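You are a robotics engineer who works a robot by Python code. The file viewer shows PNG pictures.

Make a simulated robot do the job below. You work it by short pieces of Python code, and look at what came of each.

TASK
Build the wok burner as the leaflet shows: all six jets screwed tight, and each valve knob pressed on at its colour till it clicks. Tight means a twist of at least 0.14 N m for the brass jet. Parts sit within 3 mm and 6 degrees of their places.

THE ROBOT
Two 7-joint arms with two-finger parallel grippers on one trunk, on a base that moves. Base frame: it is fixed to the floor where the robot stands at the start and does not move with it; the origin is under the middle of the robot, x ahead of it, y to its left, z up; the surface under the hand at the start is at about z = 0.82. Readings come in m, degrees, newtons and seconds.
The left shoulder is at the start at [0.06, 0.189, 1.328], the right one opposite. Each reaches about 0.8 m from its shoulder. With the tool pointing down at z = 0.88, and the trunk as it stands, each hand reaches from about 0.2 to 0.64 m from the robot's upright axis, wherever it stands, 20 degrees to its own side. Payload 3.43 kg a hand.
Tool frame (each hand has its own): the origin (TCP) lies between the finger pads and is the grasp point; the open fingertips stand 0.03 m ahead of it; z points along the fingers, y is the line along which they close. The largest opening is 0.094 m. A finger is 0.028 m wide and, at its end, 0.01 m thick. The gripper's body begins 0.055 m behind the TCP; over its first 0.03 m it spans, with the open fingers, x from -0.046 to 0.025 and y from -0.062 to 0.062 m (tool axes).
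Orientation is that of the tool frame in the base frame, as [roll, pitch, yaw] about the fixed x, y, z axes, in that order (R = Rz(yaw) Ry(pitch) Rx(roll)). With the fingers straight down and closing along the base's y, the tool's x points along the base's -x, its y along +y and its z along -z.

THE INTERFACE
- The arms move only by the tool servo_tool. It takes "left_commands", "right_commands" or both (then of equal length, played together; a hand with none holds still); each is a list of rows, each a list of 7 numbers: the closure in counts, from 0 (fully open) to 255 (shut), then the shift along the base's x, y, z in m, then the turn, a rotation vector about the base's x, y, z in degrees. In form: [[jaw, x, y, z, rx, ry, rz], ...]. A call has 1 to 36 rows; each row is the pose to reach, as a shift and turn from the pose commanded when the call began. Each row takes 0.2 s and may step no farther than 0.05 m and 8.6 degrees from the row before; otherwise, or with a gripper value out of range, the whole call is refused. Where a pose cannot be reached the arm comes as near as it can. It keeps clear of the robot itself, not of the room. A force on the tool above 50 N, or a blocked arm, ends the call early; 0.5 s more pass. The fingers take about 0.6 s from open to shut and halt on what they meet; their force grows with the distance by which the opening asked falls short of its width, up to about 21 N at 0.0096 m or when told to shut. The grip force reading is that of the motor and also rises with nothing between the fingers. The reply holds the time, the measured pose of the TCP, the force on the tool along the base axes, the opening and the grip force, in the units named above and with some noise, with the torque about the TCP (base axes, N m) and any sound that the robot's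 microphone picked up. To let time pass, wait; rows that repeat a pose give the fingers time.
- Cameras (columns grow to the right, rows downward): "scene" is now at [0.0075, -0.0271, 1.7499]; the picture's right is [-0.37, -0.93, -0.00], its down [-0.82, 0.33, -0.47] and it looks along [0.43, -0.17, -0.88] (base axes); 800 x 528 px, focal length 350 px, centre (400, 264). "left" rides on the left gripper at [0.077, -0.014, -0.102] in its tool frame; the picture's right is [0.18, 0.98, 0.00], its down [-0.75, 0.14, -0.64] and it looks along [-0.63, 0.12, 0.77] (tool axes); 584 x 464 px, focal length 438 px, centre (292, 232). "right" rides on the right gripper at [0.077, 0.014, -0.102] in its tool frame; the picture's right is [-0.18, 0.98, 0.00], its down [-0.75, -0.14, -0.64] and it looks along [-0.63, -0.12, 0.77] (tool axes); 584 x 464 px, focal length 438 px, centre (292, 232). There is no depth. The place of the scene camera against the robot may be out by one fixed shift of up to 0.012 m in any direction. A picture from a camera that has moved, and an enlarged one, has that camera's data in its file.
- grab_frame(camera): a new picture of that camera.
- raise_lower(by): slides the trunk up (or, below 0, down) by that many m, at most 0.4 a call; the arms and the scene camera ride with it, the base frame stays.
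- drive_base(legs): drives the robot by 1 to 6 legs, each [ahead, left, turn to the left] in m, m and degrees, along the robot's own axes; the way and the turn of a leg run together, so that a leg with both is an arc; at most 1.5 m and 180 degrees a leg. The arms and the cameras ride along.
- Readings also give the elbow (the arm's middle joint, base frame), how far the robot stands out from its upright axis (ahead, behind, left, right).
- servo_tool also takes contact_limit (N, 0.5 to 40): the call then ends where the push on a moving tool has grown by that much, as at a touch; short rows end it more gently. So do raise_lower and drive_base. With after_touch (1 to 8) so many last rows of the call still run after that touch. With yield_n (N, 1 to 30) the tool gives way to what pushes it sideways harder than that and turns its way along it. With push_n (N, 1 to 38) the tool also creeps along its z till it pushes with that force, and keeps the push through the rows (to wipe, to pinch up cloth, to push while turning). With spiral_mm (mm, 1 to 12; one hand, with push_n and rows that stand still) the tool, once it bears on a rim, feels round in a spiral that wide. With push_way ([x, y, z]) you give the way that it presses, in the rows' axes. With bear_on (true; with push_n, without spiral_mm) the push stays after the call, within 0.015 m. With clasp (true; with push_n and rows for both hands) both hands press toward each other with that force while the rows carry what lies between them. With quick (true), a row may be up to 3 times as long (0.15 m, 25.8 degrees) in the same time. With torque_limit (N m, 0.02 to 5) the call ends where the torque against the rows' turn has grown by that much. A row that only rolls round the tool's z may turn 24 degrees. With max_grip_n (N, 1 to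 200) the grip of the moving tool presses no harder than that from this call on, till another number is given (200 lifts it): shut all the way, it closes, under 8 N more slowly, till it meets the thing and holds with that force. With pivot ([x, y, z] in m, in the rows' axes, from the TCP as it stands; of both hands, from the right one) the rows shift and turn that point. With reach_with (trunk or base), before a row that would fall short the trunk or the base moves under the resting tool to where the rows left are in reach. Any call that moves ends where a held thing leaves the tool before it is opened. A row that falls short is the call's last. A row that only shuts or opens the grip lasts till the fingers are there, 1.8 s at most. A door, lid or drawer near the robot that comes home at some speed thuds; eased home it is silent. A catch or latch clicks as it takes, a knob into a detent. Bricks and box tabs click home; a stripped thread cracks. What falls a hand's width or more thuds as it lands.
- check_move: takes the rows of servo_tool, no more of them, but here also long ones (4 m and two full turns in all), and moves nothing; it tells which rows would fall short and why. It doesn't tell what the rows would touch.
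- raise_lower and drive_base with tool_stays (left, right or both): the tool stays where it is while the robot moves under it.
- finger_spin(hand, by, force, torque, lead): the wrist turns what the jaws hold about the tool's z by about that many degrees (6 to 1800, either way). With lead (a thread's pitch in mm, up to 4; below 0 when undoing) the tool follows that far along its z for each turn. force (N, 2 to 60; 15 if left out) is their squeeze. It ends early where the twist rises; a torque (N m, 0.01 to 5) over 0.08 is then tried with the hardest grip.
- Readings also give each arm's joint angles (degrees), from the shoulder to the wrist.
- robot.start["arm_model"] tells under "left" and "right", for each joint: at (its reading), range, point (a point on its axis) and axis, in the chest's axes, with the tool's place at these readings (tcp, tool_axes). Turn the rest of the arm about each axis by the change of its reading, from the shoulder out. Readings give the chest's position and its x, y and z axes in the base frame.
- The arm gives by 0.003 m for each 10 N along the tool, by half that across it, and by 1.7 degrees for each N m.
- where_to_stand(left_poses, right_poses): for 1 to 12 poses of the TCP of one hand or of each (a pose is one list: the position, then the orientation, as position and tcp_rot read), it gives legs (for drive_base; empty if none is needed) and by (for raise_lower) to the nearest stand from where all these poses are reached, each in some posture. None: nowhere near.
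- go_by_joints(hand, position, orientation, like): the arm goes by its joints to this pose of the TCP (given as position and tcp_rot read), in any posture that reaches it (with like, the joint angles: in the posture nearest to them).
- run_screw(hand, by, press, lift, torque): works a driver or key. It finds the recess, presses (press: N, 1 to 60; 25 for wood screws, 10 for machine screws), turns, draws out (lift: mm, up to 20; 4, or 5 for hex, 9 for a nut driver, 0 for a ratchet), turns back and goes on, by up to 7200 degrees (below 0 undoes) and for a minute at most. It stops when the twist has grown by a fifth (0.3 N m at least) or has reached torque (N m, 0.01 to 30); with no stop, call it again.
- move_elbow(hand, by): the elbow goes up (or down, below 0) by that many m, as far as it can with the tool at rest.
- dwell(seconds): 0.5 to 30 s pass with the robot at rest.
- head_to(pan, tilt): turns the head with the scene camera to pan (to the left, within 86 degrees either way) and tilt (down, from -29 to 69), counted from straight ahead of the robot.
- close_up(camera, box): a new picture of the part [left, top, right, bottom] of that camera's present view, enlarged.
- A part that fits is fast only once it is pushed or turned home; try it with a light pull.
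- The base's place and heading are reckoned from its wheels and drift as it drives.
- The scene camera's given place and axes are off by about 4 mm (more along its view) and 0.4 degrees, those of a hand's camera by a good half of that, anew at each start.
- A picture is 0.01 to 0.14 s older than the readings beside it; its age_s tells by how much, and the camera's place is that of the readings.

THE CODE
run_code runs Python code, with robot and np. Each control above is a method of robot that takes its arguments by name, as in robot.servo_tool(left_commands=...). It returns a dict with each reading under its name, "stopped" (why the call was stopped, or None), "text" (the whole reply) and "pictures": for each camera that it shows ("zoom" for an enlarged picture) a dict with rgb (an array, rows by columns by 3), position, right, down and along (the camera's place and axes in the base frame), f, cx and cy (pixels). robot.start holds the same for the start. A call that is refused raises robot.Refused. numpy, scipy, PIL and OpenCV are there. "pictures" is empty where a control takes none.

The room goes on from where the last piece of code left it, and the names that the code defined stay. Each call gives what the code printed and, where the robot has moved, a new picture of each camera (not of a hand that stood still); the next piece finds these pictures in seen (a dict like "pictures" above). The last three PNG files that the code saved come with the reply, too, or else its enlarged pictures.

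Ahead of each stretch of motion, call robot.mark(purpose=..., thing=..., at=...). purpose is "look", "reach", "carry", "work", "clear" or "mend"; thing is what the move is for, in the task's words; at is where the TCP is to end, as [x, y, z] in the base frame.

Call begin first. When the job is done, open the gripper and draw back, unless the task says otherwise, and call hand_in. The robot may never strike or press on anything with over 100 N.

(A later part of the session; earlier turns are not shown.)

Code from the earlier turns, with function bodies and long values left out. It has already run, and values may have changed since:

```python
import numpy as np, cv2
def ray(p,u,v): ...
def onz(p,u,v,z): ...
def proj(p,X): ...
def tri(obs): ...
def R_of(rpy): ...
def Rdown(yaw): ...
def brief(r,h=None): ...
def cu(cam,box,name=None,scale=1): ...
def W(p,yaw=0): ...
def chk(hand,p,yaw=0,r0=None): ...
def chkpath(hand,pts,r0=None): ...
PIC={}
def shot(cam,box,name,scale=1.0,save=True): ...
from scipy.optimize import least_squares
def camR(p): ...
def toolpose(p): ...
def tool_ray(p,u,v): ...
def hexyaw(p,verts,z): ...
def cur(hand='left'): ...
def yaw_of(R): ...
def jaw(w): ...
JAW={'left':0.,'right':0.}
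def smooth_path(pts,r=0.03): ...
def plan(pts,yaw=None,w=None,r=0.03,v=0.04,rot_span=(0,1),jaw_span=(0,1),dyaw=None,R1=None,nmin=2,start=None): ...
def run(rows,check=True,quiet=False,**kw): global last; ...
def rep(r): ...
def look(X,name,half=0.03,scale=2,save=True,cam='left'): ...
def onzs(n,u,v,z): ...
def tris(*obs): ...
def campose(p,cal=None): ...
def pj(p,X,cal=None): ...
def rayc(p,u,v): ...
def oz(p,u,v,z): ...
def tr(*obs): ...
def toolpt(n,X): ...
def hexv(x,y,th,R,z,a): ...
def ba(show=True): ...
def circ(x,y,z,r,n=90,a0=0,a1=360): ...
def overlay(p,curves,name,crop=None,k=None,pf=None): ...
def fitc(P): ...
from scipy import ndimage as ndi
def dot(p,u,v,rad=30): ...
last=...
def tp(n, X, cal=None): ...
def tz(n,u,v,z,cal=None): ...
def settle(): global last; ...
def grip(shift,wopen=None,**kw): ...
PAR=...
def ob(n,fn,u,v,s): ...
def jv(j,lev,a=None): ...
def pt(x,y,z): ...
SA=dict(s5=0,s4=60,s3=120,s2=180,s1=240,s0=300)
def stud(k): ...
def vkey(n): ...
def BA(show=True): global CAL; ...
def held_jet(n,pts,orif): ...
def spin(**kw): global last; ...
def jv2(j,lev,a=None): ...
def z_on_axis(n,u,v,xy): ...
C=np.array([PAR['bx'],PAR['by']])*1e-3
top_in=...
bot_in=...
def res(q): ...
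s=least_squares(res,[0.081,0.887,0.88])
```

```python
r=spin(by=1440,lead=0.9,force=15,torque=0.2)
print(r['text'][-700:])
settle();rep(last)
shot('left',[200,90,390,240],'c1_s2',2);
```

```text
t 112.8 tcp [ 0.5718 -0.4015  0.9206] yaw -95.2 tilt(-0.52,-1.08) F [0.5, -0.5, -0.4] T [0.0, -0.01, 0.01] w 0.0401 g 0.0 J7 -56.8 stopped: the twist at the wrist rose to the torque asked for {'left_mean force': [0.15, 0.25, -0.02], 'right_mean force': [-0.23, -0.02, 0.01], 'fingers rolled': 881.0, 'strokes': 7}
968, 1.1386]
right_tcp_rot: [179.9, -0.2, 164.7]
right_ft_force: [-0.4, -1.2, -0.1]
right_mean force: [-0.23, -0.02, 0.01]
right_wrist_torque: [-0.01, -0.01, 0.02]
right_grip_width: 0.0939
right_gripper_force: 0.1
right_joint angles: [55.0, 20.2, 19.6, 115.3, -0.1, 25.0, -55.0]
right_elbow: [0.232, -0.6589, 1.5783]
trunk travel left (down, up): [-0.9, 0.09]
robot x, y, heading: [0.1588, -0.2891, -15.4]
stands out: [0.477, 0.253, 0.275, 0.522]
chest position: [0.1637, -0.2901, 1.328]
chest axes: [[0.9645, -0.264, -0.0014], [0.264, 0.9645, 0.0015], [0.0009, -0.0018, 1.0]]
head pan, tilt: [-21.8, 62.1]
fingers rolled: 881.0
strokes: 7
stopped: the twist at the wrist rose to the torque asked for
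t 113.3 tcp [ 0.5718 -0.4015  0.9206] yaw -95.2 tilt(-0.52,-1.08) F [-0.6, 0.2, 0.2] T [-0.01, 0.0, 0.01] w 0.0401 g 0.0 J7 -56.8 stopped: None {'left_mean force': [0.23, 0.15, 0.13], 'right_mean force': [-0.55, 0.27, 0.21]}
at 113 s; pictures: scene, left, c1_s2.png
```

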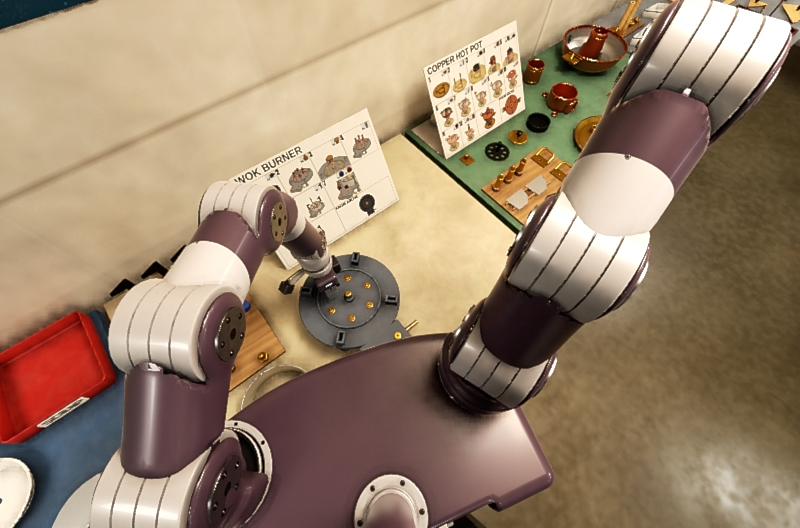

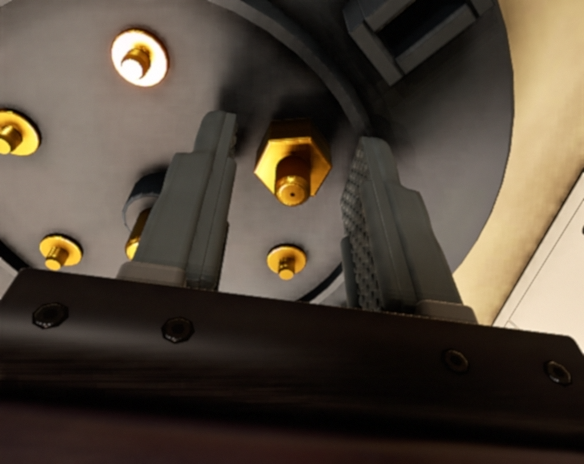

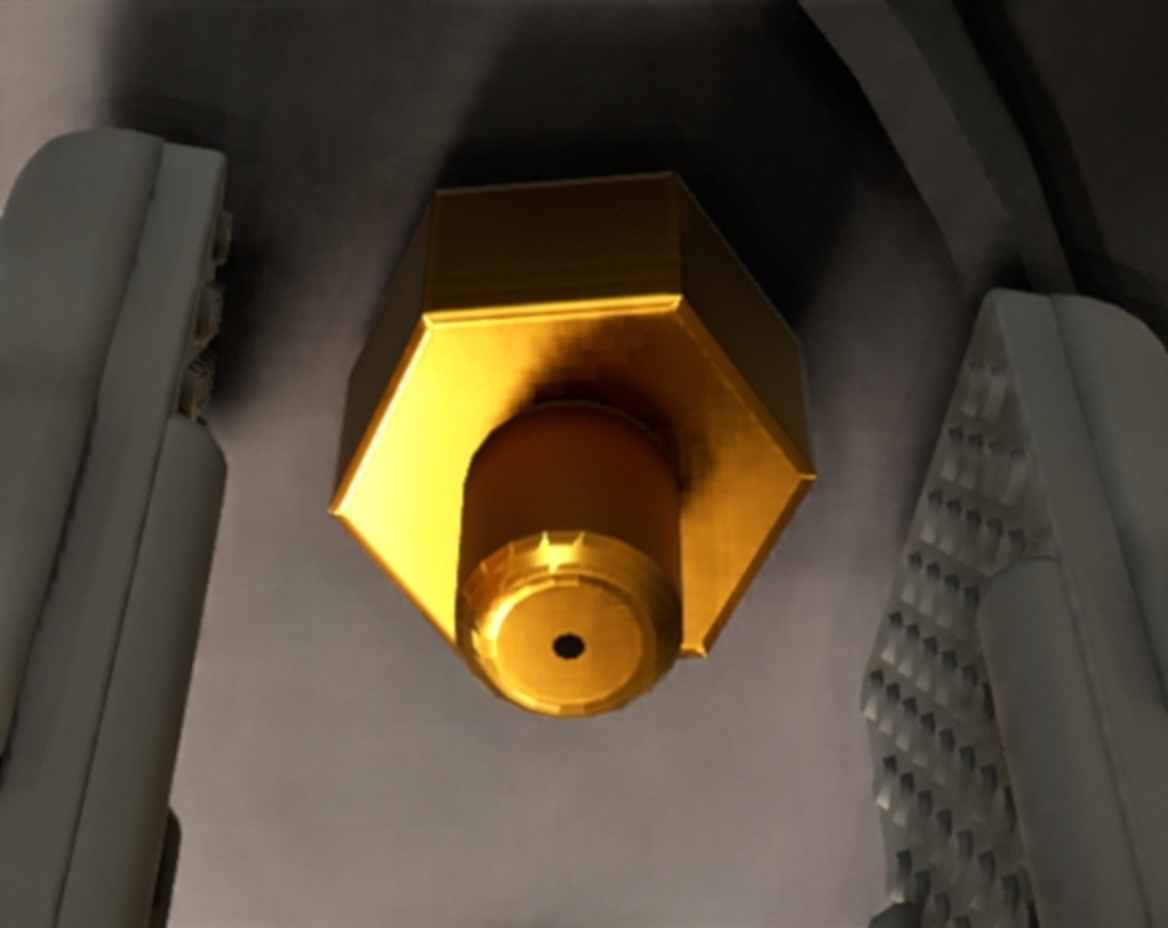

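```python
def fit_jet(n,pts,orif,x0,z=None):
    def res(q):
        zz=q[3]*1e-3 if z is None else z;o=[]
        for l,a,u,v in pts: o+=list(pj(n,hexv(q[0]*1e-3,q[1]*1e-3,q[2],PAR['JR']*1e-3,zz+(0,PAR['JH1'])[l]*1e-3,a))-[u,v])
        o+=list(pj(n,[q[0]*1e-3,q[1]*1e-3,zz+PAR['JH2']*1e-3])-orif);return o
    s=least_squares(res,x0);print(n,s.x,np.round(s.fun,1));return s.x
fit_jet('c1_s2',[(1,0,683,293),(1,60,423,312),(1,120,328,513),(1,300,816,477),(1,240,706,658),(0,0,676,171),(0,60,435,190)],dot('c1_s2',568,646,24),[571,-402,55,883])
print('orifice height on stud axis',z_on_axis('c1_s2',*dot('c1_s2',568,646,24),stud('s5')(PAR)[:2])-PAR['JH2']*1e-3)
ZT=(PAR['JZ0']+PAR['JH2'])*1e-3;ZH=(PAR['JZ0']+PAR['JH1'])*1e-3
def hexang(X):
    X=np.array(X);d=np.diff(X,axis=0);an=np.arctan2(d[:,1],d[:,0]);return np.degrees(np.angle(np.exp(6j*an).mean()))/6
print('j3',oz('lA_p',977,493,ZT),hexang([oz('lA_p',u,v,ZH) for u,v in [(902,515),(887,466),(940,415),(1003,417),(1008,463)]]))
print('j4',oz('lA_p',1025,807,ZT),hexang([oz('lA_p',u,v,ZH) for u,v in [(975,821),(942,797),(960,749),(1020,725),(1057,757)]]))
# scene camera offset from j2
off=np.array([PAR['j2x'],PAR['j2y'],0])*1e-3-onzs('sA_board',890,654,ZT)*[1,1,0];print(off)
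for k,(u,v,z) in dict(j3=(770,497,ZT),j4=(611,389,ZT),j5=(586,940,ZT),pegA=(587,393,.8446),pegB=(653,515,.8446),pegC=(408,506,.8446),pegD=(470,634,.8446),pegE=(758,286,.8446),pegF=(826,403,.8446)).items(): print(k,onzs('sA_board',u,v,z)+off)
print('j5',hexang([onzs('sA_board',u,v,ZH) for u,v in [(580,977),(614,985),(641,951),(627,915),(592,912)]]))
shot('scene',[140,275,290,425],'sC_board',1.5);
```

```text
c1_s2 [ 571.678  -400.3048   70.7107  884.827 ] [-1.8  1.5 -0.3  1.7 -0.3 -2.1  2.2 -0.2  0.3 -0.5  0.2 -0.3  0.8 -0.6 -0.8  0.3]
orifice height on stud axis 0.88202037670937
j3 [ 0.6428 -0.0777  0.8599] 23.646928138892903
j4 [ 0.7241 -0.0436  0.8599] -6.529483290463388
[-0.0077 -0.0101  0.    ]
j3 [ 0.6447 -0.0785  0.8599]
j4 [ 0.7268 -0.0443  0.8599]
j5 [0.5291 0.0411 0.8599]
pegA [ 0.7409 -0.0309  0.8446]
pegB [ 0.6748 -0.0333  0.8446]
pegC [0.7386 0.0449 0.8446]
pegD [0.6727 0.0427 0.8446]
pegE [ 0.7428 -0.1066  0.8446]
pegF [ 0.6767 -0.1087  0.8446]
j5 -9.73368825959056
at 113 s; pictures: sC_board.png
```

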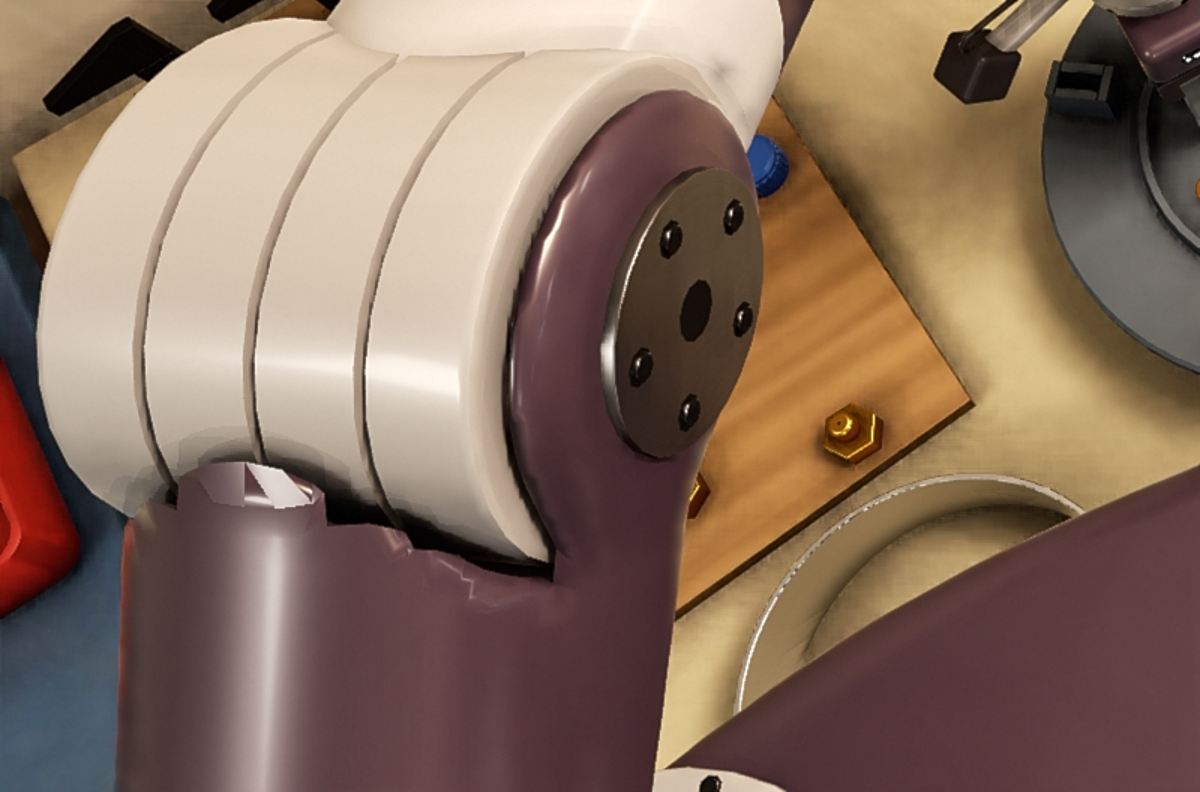

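```python
def stud_curves(keys=None):
    cs=[]
    for k in (keys or SA):
        x,y,z=stud(k)(PAR);cs.append(np.vstack([circ(x,y,z,0.003,20),circ(x,y,z-0.0086,0.0088,40)]))
    return cs
shot('left',[0,10,370,304],'c1_v',2,save=False)
overlay('c1_v',stud_curves(),'o1.png',k=3)
```

```text
at 113 s; pictures: o1.png
```

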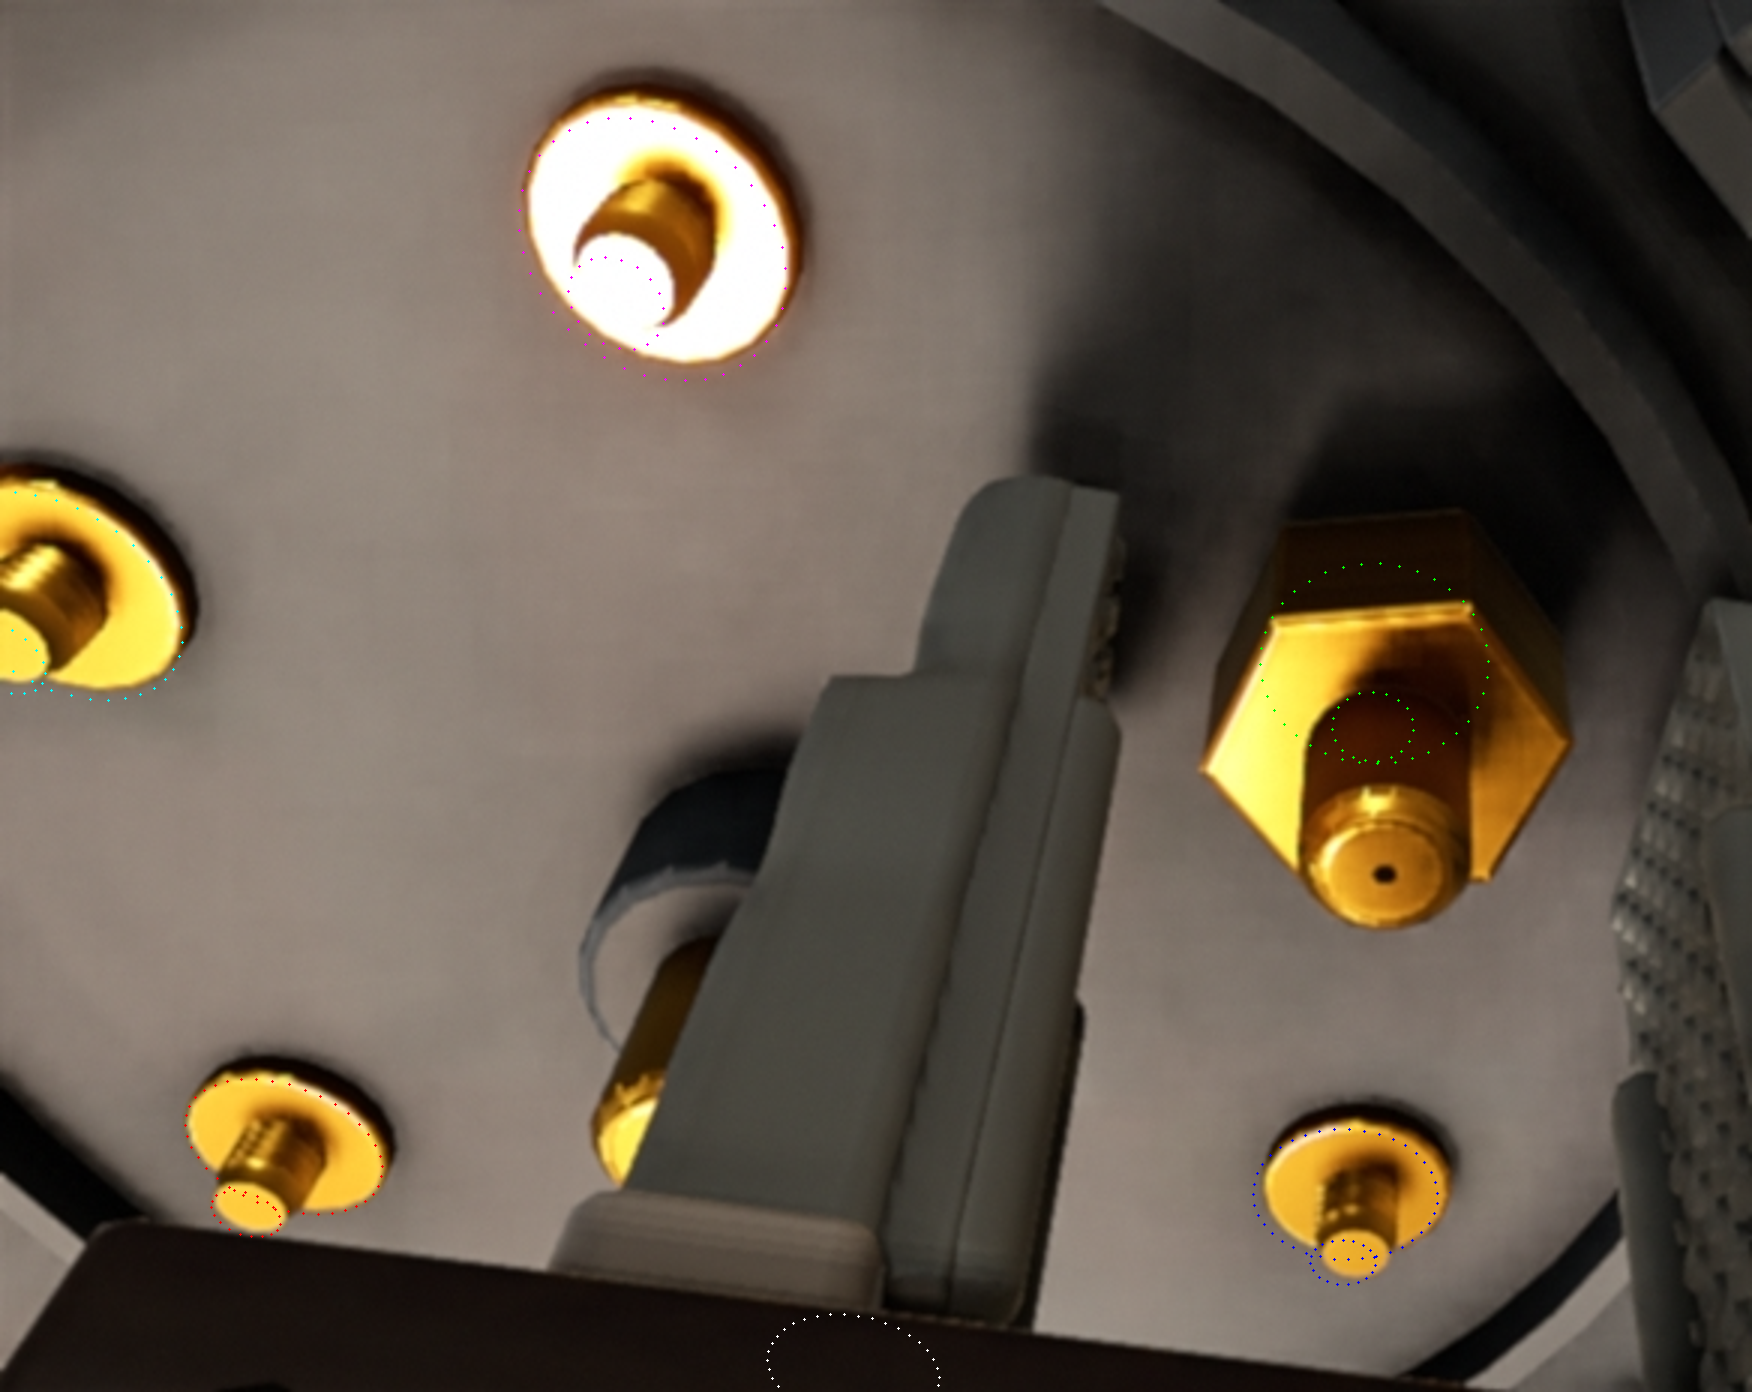

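```python
from scipy.optimize import minimize
BP=np.array([PAR['bx']*1e-3,PAR['by']*1e-3,PAR['bt']]);BR=PAR['br']*1e-3;BZ=PAR['bz']*1e-3;WZ=BZ-0.0086
def sxy(k,bp=None):
    bp=BP if bp is None else bp
    return bp[:2] if k=='c' else bp[:2]+BR*np.array([np.cos(np.radians(bp[2]+SA[k])),np.sin(np.radians(bp[2]+SA[k]))])
def samp(img,uv): return ndi.map_coordinates(img,[uv[...,1]-.5,uv[...,0]-.5],order=1,mode='nearest')
def visible(p,X,m=6):
    u,v=proj(p,X);return m<u<584-m and m<v<262+0.115*u-m
def fit_circle_xy(n,xy,z,r,img,span=0.003,sign=1,dr=0.0004,clip=60,arcs=None):
    p=PIC[n];a=np.linspace(0,2*np.pi,72,endpoint=False) if arcs is None else np.radians(arcs);U=np.stack([np.cos(a),np.sin(a),0*a],1)
    def sc(d):
        c=np.array([xy[0]+d[0]*1e-3,xy[1]+d[1]*1e-3,z])
        e=sign*(samp(img,pj(p,c+U*(r-dr))/p['scale'])-samp(img,pj(p,c+U*(r+dr))/p['scale']))
        return -np.tanh(e/clip).mean()
    g=np.arange(-span*1e3,span*1e3+.01,0.4);best=min(((sc((x,y)),x,y) for x in g for y in g))
    s=minimize(sc,best[1:],method='Nelder-Mead',options=dict(xatol=.02,fatol=1e-4,initial_simplex=np.array(best[1:])+np.array([[0,0],[.3,0],[0,.3]])))
    return np.array(xy)+s.x*1e-3,-s.fun
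FREE=['s4','s3','s2','s1','s0'];DONE=['s5']
def fit_burner(tag,span=0.004,update=True,show=True):
    global BP
    p=robot.grab_frame(camera='left')['pictures']['left'];M=[]
    for k in FREE:
        X=[*sxy(k),WZ]
        if not visible(p,X): continue
        n=tag+k;z=look(X,n,0.02,save=False);f=z['rgb'].astype(float);img=ndi.gaussian_filter(f[...,0]-0.5*f[...,2],1)
        xy,sc=fit_circle_xy(n,sxy(k),WZ,0.0087,img,span);print(k,np.round((xy-sxy(k))*1e3,2),round(sc,2))
        if sc>0.45: M.append((k,xy,sc))
    for k in DONE:
        X=[*sxy(k),WZ+PAR['JH2']*1e-3]
        if not visible(p,X): continue
        n=tag+k;z=look(X,n,0.014,save=False);f=z['rgb'].astype(float);img=ndi.gaussian_filter(f[...,0],1)
        xy,sc=fit_circle_xy(n,sxy(k),X[2],0.0008,img,span*0.75,sign=-1,dr=0.00045);print(k,'jet',np.round((xy-sxy(k))*1e3,2),round(sc,2))
        if sc>0.7: M.append((k,xy,sc))
    s=least_squares(lambda q:np.r_[np.ravel([(sxy(k,BP+q*[1e-3,1e-3,1])-xy)*1e3/0.25 for k,xy,sc in M]),q/[2,2,0.6]],np.zeros(3),loss='soft_l1')
    print('burner shift',s.x.round(2),'res',(s.fun[:-3]*.25).round(2))
    if update: BP=BP+s.x*[1e-3,1e-3,1]
    if show:
        shot('left',[0,0,584,330],tag+'all',2,save=False)
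        overlay(tag+'all',[np.vstack([circ(*sxy(k),BZ,0.003,16),circ(*sxy(k),WZ,0.0088,36)]) for k in FREE]+[circ(*sxy(k),WZ+PAR['JH2']*1e-3,0.0045,20) for k in DONE],tag+'.png',k=2.4)
DONE=[]
fit_burner('b1')
DONE=['s5']
print(BP,'jet bottom',z_on_axis('c1_s2',*dot('c1_s2',568,646,24),sxy('s5'))-PAR['JH2']*1e-3,'washer',WZ)
```

```text
s4 [0.58 1.23] 0.85
s3 [0.6  0.89] 0.62
s2 [0.44 0.81] 0.79
s0 [0.9  1.03] 0.83
burner shift [0.64 0.99 0.09] res [-0.03 -0.24  0.01  0.02  0.25  0.11 -0.22  0.04]
[ 0.5227 -0.4326 32.7482] jet bottom 0.8834017436304094 washer 0.8829941569080935
at 113 s; pictures: b1.png
```

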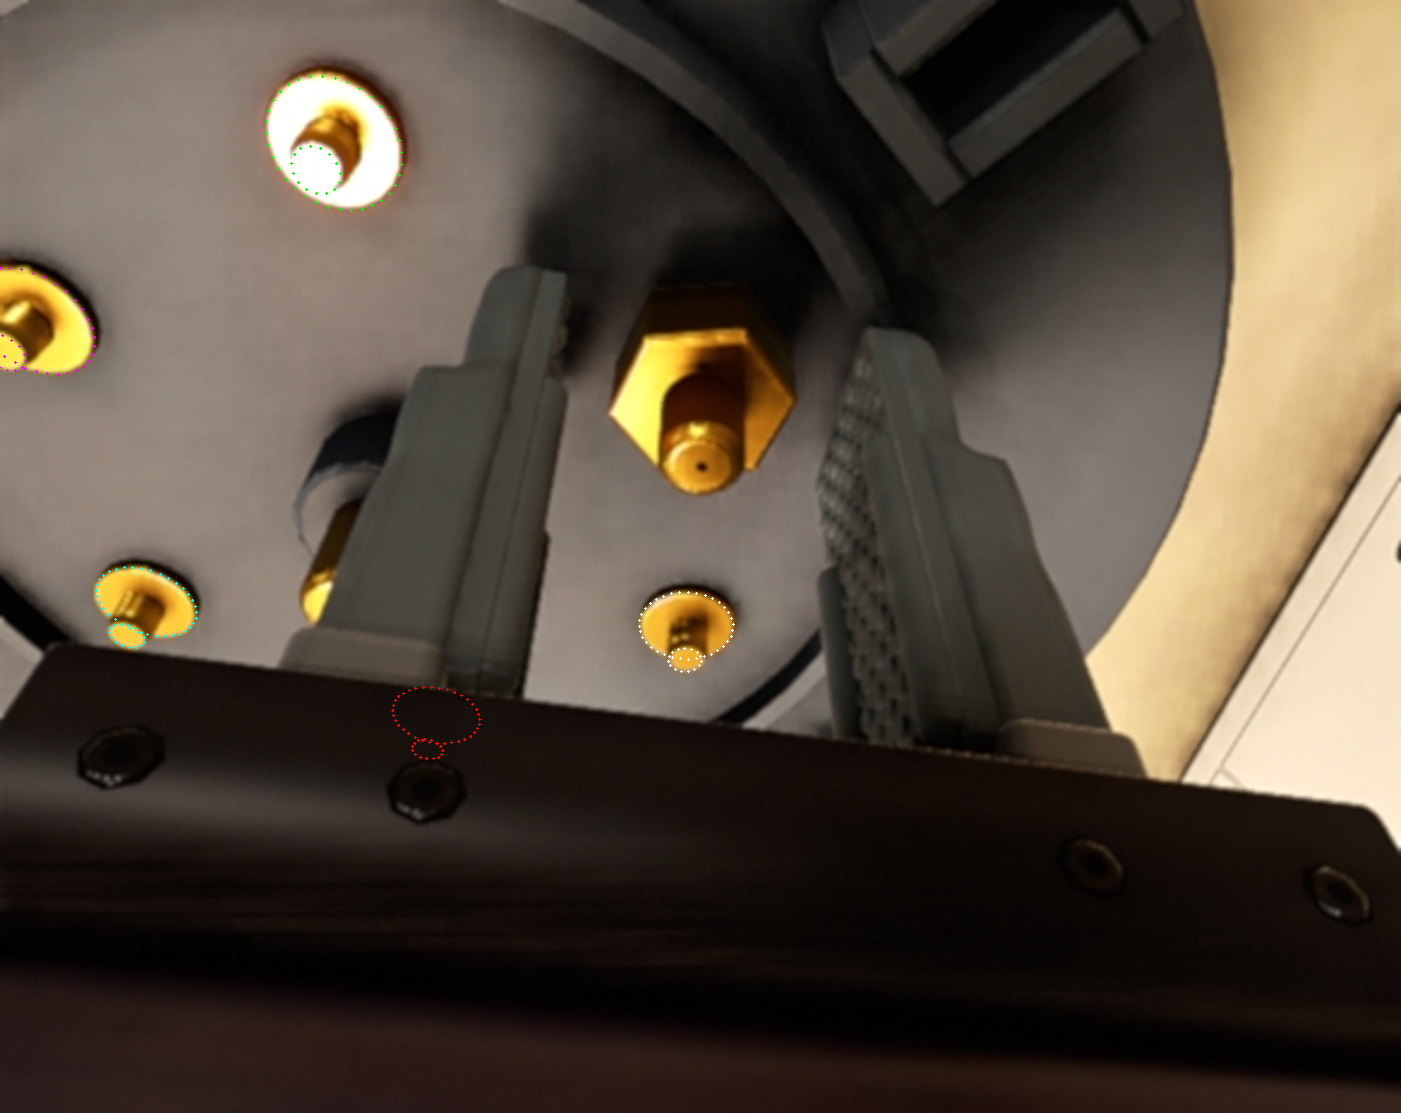

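```python
EST=None
def sync(gain=1.0):
    global EST
    t,R=cur()
    EST=t.copy() if EST is None else EST+gain*(t-EST)
    return t,R
def go(pts,gain=0.6,kw={},**k):
    global EST
    t,R=cur()
    rows=plan(pts,start=(EST,R),**k)
    r=run(rows,quiet=True,**kw)
    EST=EST+np.array(rows[-1][1:4])
    stopped=r['stopped']
    if stopped: print('STOPPED',stopped);gain=1
    settle();t,R=sync(gain);rep(last);print('  err',np.round((t-np.array(pts[-1]))*1e3,1))
    return r
def find_orifice(xy,z,n,span=0.004):
    p=look([*xy,z],n,0.024,save=False);img=ndi.gaussian_filter(p['rgb'][...,0].astype(float),0.8)
    q,sc=fit_circle_xy(n,xy,z,0.0008,img,span,sign=-1,dr=0.0005);return q,sc
def jet_curves(x,y,th,z0):
    o=[]
    for z in (z0,z0+PAR['JH1']*1e-3):
        V=[hexv(x,y,th,PAR['JR']*1e-3,z,a) for a in range(0,361,60)]
        o.append(np.vstack([np.linspace(V[i],V[i+1],10) for i in range(6)]))
    return o+[circ(x,y,z0+PAR['JH2']*1e-3,0.0045,24)]
def hover_jet(name,xy,th,dyaw,first_up=0.965):
    t,R=sync()
    robot.mark(purpose='clear',thing=PREV,at=[t[0],t[1],first_up])
    robot.mark(purpose='reach',thing=name,at=[*xy,0.868])
    go([(t[0],t[1],first_up),(*xy,0.965),(*xy,0.907)],dyaw=dyaw,w=0.04,r=0.04,rot_span=(0.1,0.88))
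    q,sc=find_orifice(xy,ZT,'hov');print('jet at',q,sc)
    overlay('hov',jet_curves(*q,th,PAR['JZ0']*1e-3),'hov.png');return q,sc
PREV='brass jet 1'
y0=yaw_of(cur()[1])
JXY,sc=hover_jet('brass jet 2',(0.5333,-0.1716),28.9,28.9-y0)
```

```text
t 119.7 tcp [ 0.5329 -0.1725  0.907 ] yaw 28.9 tilt(0.15,0.35) F [0.3, 1.0, 0.1] T [0.0, 0.01, 0.04] w 0.0401 g 0.1 J7 4.6 stopped: None {'left_mean force': [0.15, 0.1, -0.12], 'right_mean force': [-0.21, -0.05, -0.3]}
  err [-0.4 -0.9 -0. ]
jet at [ 0.5336 -0.1715] 0.9334941810266861
at 120 s; pictures: scene, left, hov.png
```

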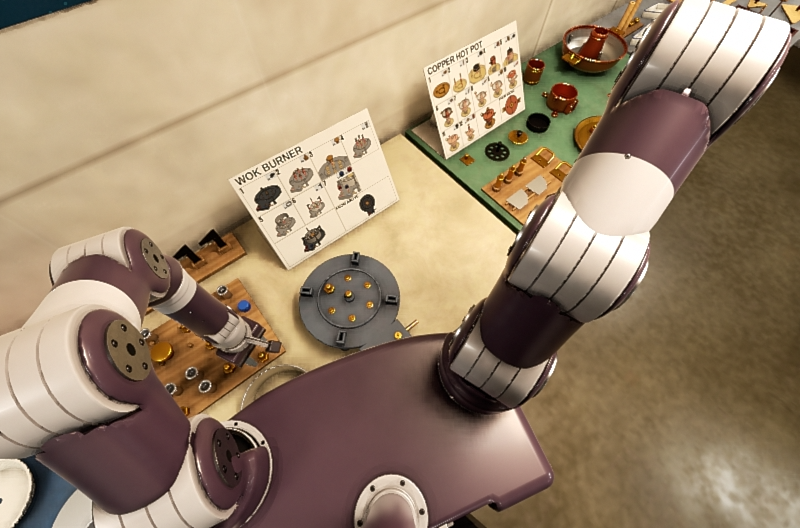

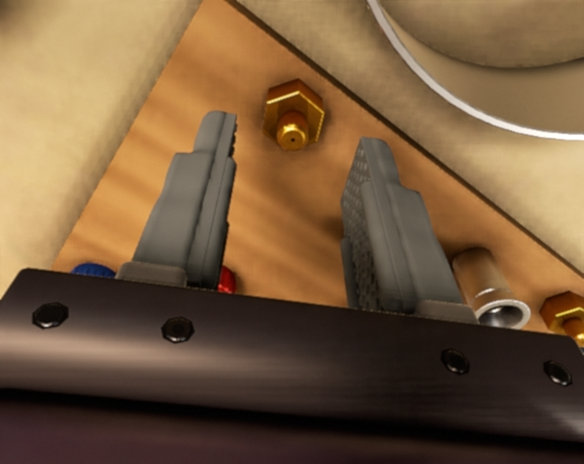

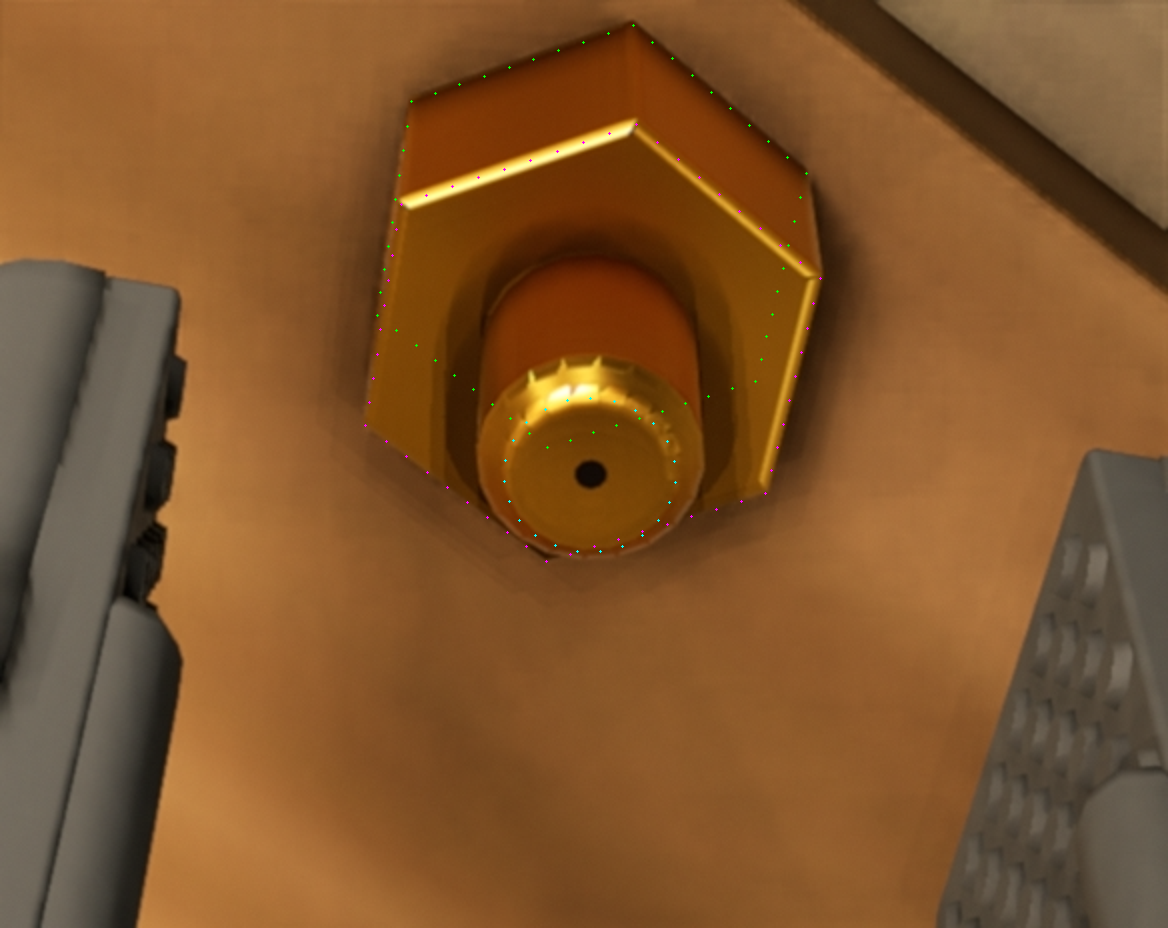

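```python
print(last['left_joint angles'],last['left_elbow'])
shot('left',[340,0,584,194],'ringA',2,save=False);shot('left',[430,230,584,352],'t0A',2,save=False)
def in_tool(X):
    t,R=cur();return R.inv().apply(np.array(X)-t)
def take_jet(xy,zg=0.8685):
    global EST,HELD
    go([(*xy,zg)],v=0.015)
    q,sc=find_orifice(xy,ZT,'low',0.003);t,R=cur();o=in_tool([*q,ZH-0.004]);print('jet',q,sc,'in tool',o*1e3)
    assert sc>0.7
    d=np.zeros(3)
    if abs(o[0])>0.0005: d=R.apply([o[0],0,0]);d[2]=0
    r=grip(d);EST=EST+d;settle();t,R=sync(0.6)
    assert 0.024<last['left_grip_width']<0.028
    q,sc=find_orifice(q,ZT,'held',0.003);HELD=in_tool([*q,PAR['JZ0']*1e-3]);print('held bottom in tool',HELD*1e3,sc)
def carry_jet(name,k,dyaw=0,zc=0.965):
    t,R=cur();y1=yaw_of(R)+dyaw;o=Rdown(y1).apply(HELD);T=np.r_[sxy(k),BZ+0.004]-o
    robot.mark(purpose='carry',thing=name,at=[T[0],T[1],T[2]-0.008])
    go([(*EST[:2],zc),(*T[:2],zc),T],dyaw=dyaw,r=0.025,rot_span=(0.1,0.85))
    fit_burner('b')
    t,R=cur();e=t+R.apply(HELD)-np.r_[sxy(k),BZ];print('jet bottom minus stud top (mm)',e*1e3);return e
take_jet(JXY)
e=carry_jet('brass jet 2','s0',dyaw=20)
```

```text
[4.4, 34.7, 70.8, 74.9, 35.1, -0.6, 4.6] [0.499, -0.1659, 1.3834]
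t 121.3 tcp [ 0.5336 -0.172   0.8685] yaw 28.8 tilt(-0.07,-0.16) F [-0.2, -0.9, -0.7] T [0.02, -0.01, 0.01] w 0.0401 g 0.1 J7 4.8 stopped: None {'left_mean force': [0.08, 0.01, 0.28], 'right_mean force': [0.13, 0.03, 0.04]}
  err [ 0.  -0.5 -0. ]
jet [ 0.5334 -0.1715] 0.9368726485452726 in tool [-0.067   0.5942 26.6848]
t 121.8 tcp [ 0.5336 -0.1723  0.8687] yaw 28.8 tilt(-0.11,-0.11) F [0.0, -0.3, 0.0] T [-0.02, -0.02, -0.01] w 0.0258 g 20.8 J7 4.8 stopped: None {'left_mean force': [-0.12, 0.06, 0.25], 'right_mean force': [-0.13, 0.2, -0.17]}
held bottom in tool [-0.2713  0.1096 36.7447] 0.9398444978312972
t 126.6 tcp [ 0.5733 -0.4595  0.9312] yaw 48.6 tilt(0.28,0.31) F [-0.6, 0.8, -0.6] T [0.02, 0.02, 0.02] w 0.0258 g 20.7 J7 96.9 stopped: None {'left_mean force': [-0.01, -0.04, -0.46], 'right_mean force': [0.1, 0.27, 0.12]}
  err [-0.7 -0.1 -1.2]
s4 [-1.58 -0.6 ] 0.82
s0 [-1.28 -1.19] 0.44
s5 jet [ 0.89 -1.83] 0.29
burner shift [-1.45 -0.59  0.11] res [0.02 0.01]
jet bottom minus stud top (mm) [0.8966 0.5623 2.8249]
at 127 s; pictures: scene, left, b.png
```

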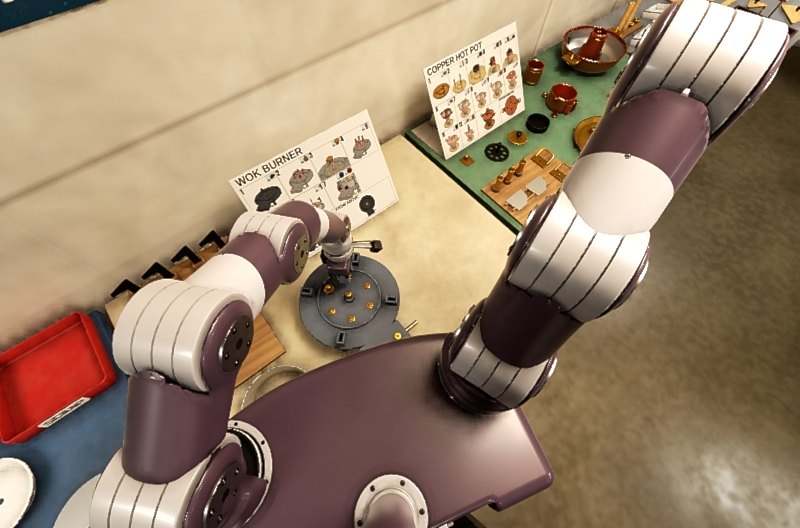

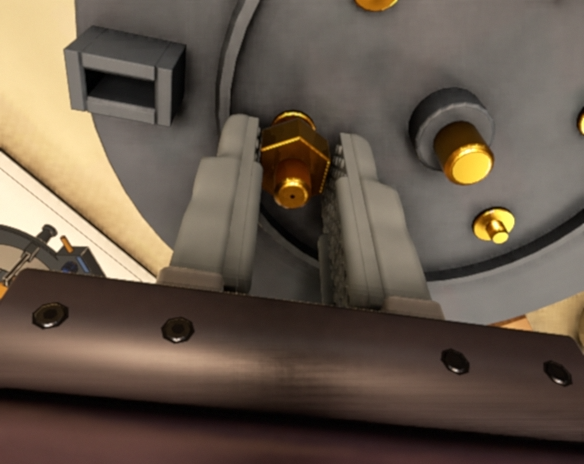

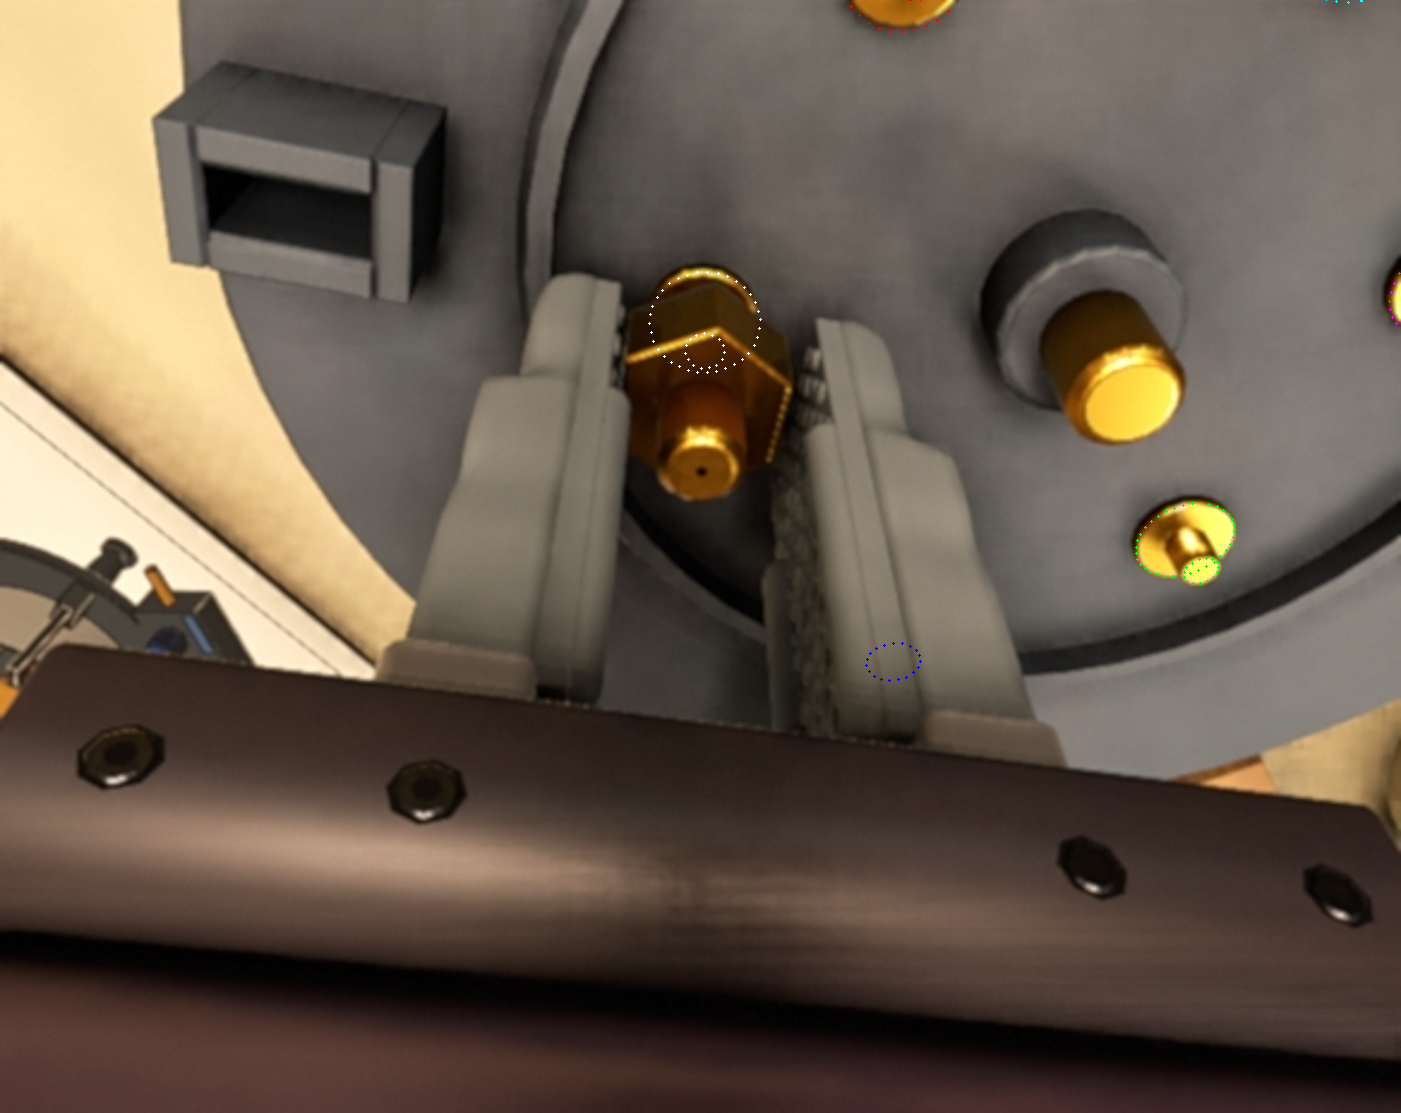

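```python
def set_down(e,depth,limit=3,step=0.0015,gain=1.0):
    global EST
    n=int(np.ceil((e[2]+depth)/step));j=JAW['left']
    rows=[[j,-gain*e[0],-gain*e[1],-0.0004,0,0,0]]+[[j,-gain*e[0],-gain*e[1],-min(step*(i+1),e[2]+depth),0,0,0] for i in range(n)]
    r=run(rows,check=False,quiet=True,contact_limit=limit);print('touch' if r['stopped'] else 'no touch');settle();sync();rep(last);return r
def jet_err(k):
    t,R=cur();e=t+R.apply(HELD)-np.r_[sxy(k),BZ];print('jet bottom minus stud top (mm)',e*1e3);return e
set_down(e,0.006);e=jet_err('s0')
```

```text
touch
t 129.0 tcp [ 0.5735 -0.4592  0.9272] yaw 48.6 tilt(0.26,0.32) F [0.7, 0.3, -1.9] T [0.03, 0.03, 0.04] w 0.0258 g 20.8 J7 97.1 stopped: None {'left_mean force': [0.08, -0.17, -0.68], 'right_mean force': [-0.16, 0.03, -0.08]}
jet bottom minus stud top (mm) [ 1.085   0.878  -1.1708]
at 129 s; pictures: scene, left
```

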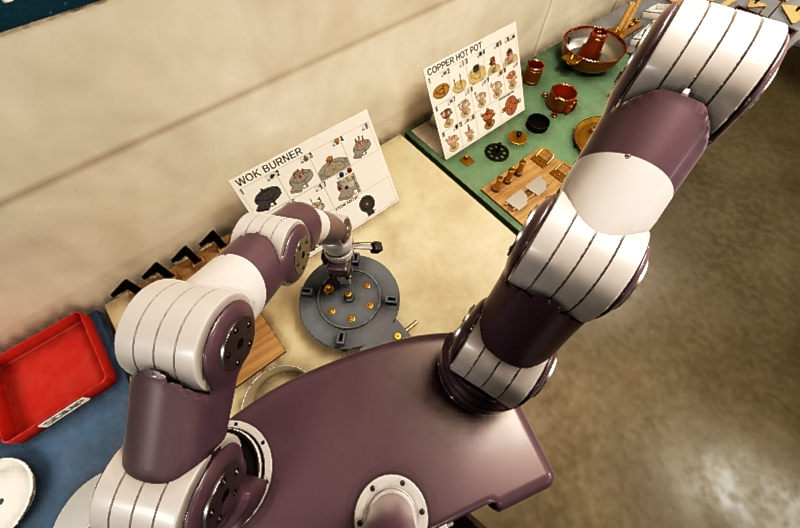

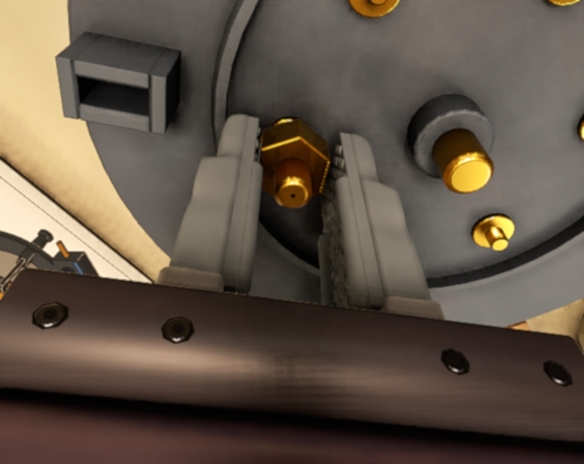

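```python
def feel(push=8,mm=3):
    r=run([[JAW['left'],0,0,0,0,0,0]]*2,check=False,quiet=True,push_n=push,spiral_mm=mm)
    print(r['stopped'],r.get('the left tool went since the first touch'));settle();sync();rep(last);return r
robot.mark(purpose='work',thing='brass jet 2',at=[*sxy('s0'),0.92])
feel();e=jet_err('s0')
q,sc=find_orifice(sxy('s0'),cur()[0][2]-HELD[2]+PAR['JH2']*1e-3,'chk');print(q,sc,sxy('s0'))
fit_burner('b',show=False)
```

```text
stopped in row 2 (left hand): it sank and bears again, or is held from two sides; the commanded pose is now the measured one [0.0003, 0.0005, -0.0005]
t 136.3 tcp [ 0.573  -0.4594  0.923 ] yaw 49.0 tilt(-0.03,-0.70) F [-1.2, -2.3, 0.6] T [-0.07, 0.03, 0.03] w 0.0258 g 21.2 J7 95.7 stopped: None {'left_mean force': [-2.56, -2.24, -0.11], 'right_mean force': [-0.19, 0.1, 0.06]}
jet bottom minus stud top (mm) [ 0.319   0.0254 -5.3799]
[ 0.5734 -0.4591] 0.9066369848525974 [ 0.5727 -0.4596]
s4 [ 0.35 -0.42] 0.81
s0 [ 2.75 -2.3 ] 0.2
s5 jet [3.66 3.01] 0.51
burner shift [ 0.32 -0.41 -0.03] res [-0.    0.01]
at 136 s; pictures: scene, left, 266_zoom.png, 268_zoom.png, 270_zoom.png
```

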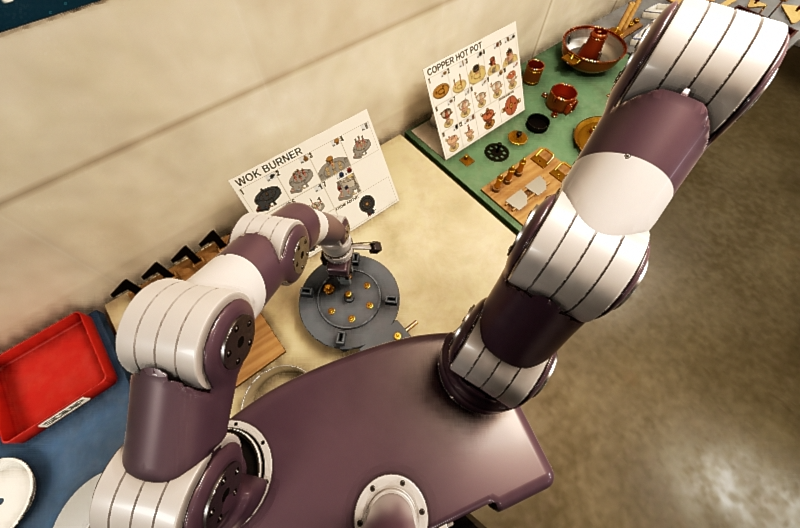

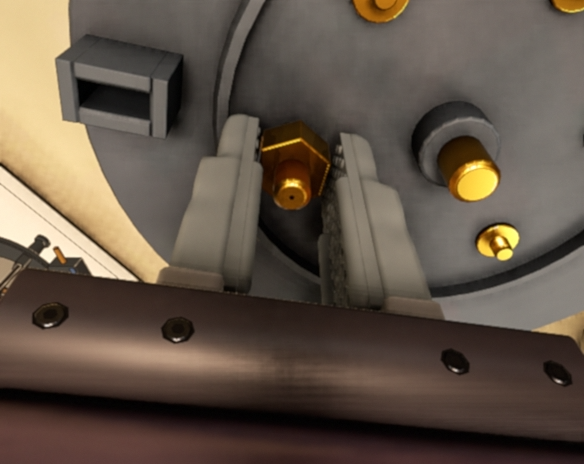

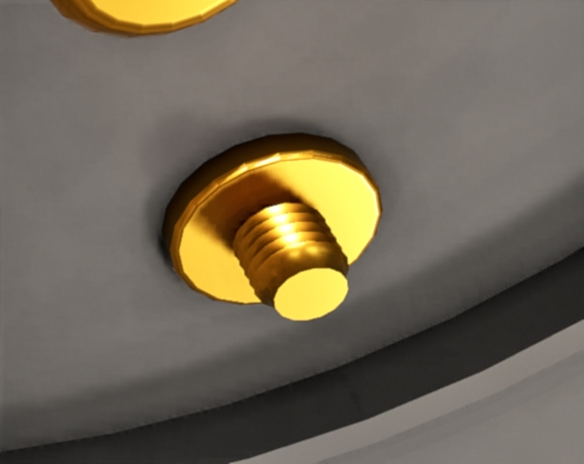

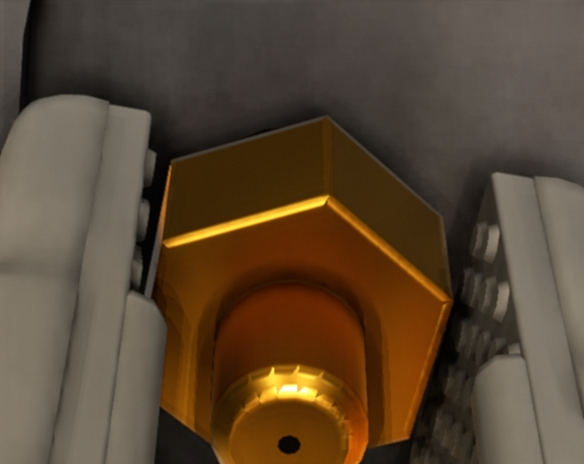

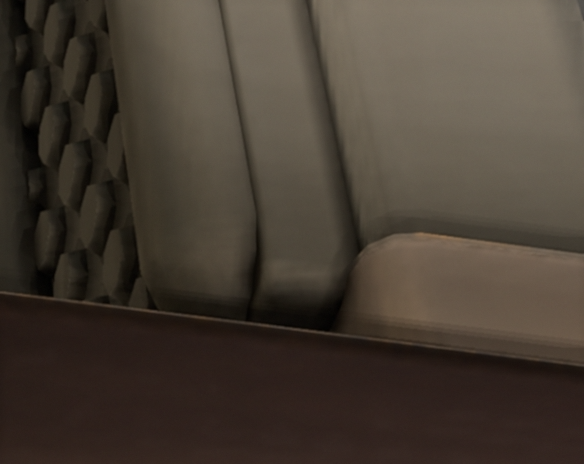

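```python
def screw(k):
    r=spin(by=1600,lead=0.8,force=15,torque=0.2);settle();sync()
    if k in FREE: FREE.remove(k)
    fit_burner('b',show=False)
    z=WZ+PAR['JH2']*1e-3;q,sc=find_orifice(sxy(k),z,'seat');t,R=cur();c,_=campose(PIC['seat']);uv=pj('seat',[*q,z])
    print('jet bottom above washer (mm)',1e3*(z_on_axis('seat',*uv,sxy(k))-z),'offset',(q-sxy(k))*1e3,sc)
    if k not in DONE: DONE.append(k)
    shot('left',[0,0,584,330],'all',2,save=False)
    overlay('all',[np.vstack([circ(*sxy(j),BZ,0.003,16),circ(*sxy(j),WZ,0.0088,36)]) for j in FREE]+[circ(*sxy(j),z,0.0045,20) for j in DONE],'b.png',k=2.2)
    return r
screw('s0');
```

```text
t 208.7 tcp [ 0.5737 -0.461   0.9208] yaw -53.3 tilt(0.20,-0.49) F [0.0, 0.1, -0.6] T [-0.01, 0.0, 0.02] w 0.0406 g 0.0 J7 -5.8 stopped: the twist at the wrist rose to the torque asked for {'left_mean force': [0.34, 0.27, -0.04], 'right_mean force': [0.03, -0.15, -0.01], 'fingers rolled': 1176.0, 'strokes': 9}
s1 [0.16 0.1 ] 0.98
s5 jet [0.6  0.12] 0.98
burner shift [ 0.42  0.2  -0.2 ] res [ 0.07  0.09 -0.07 -0.09]
jet bottom above washer (mm) 0.5051856306697022 offset [ 0.3141 -0.1898] 0.9915278785818159
at 209 s; pictures: scene, left, b.png
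```

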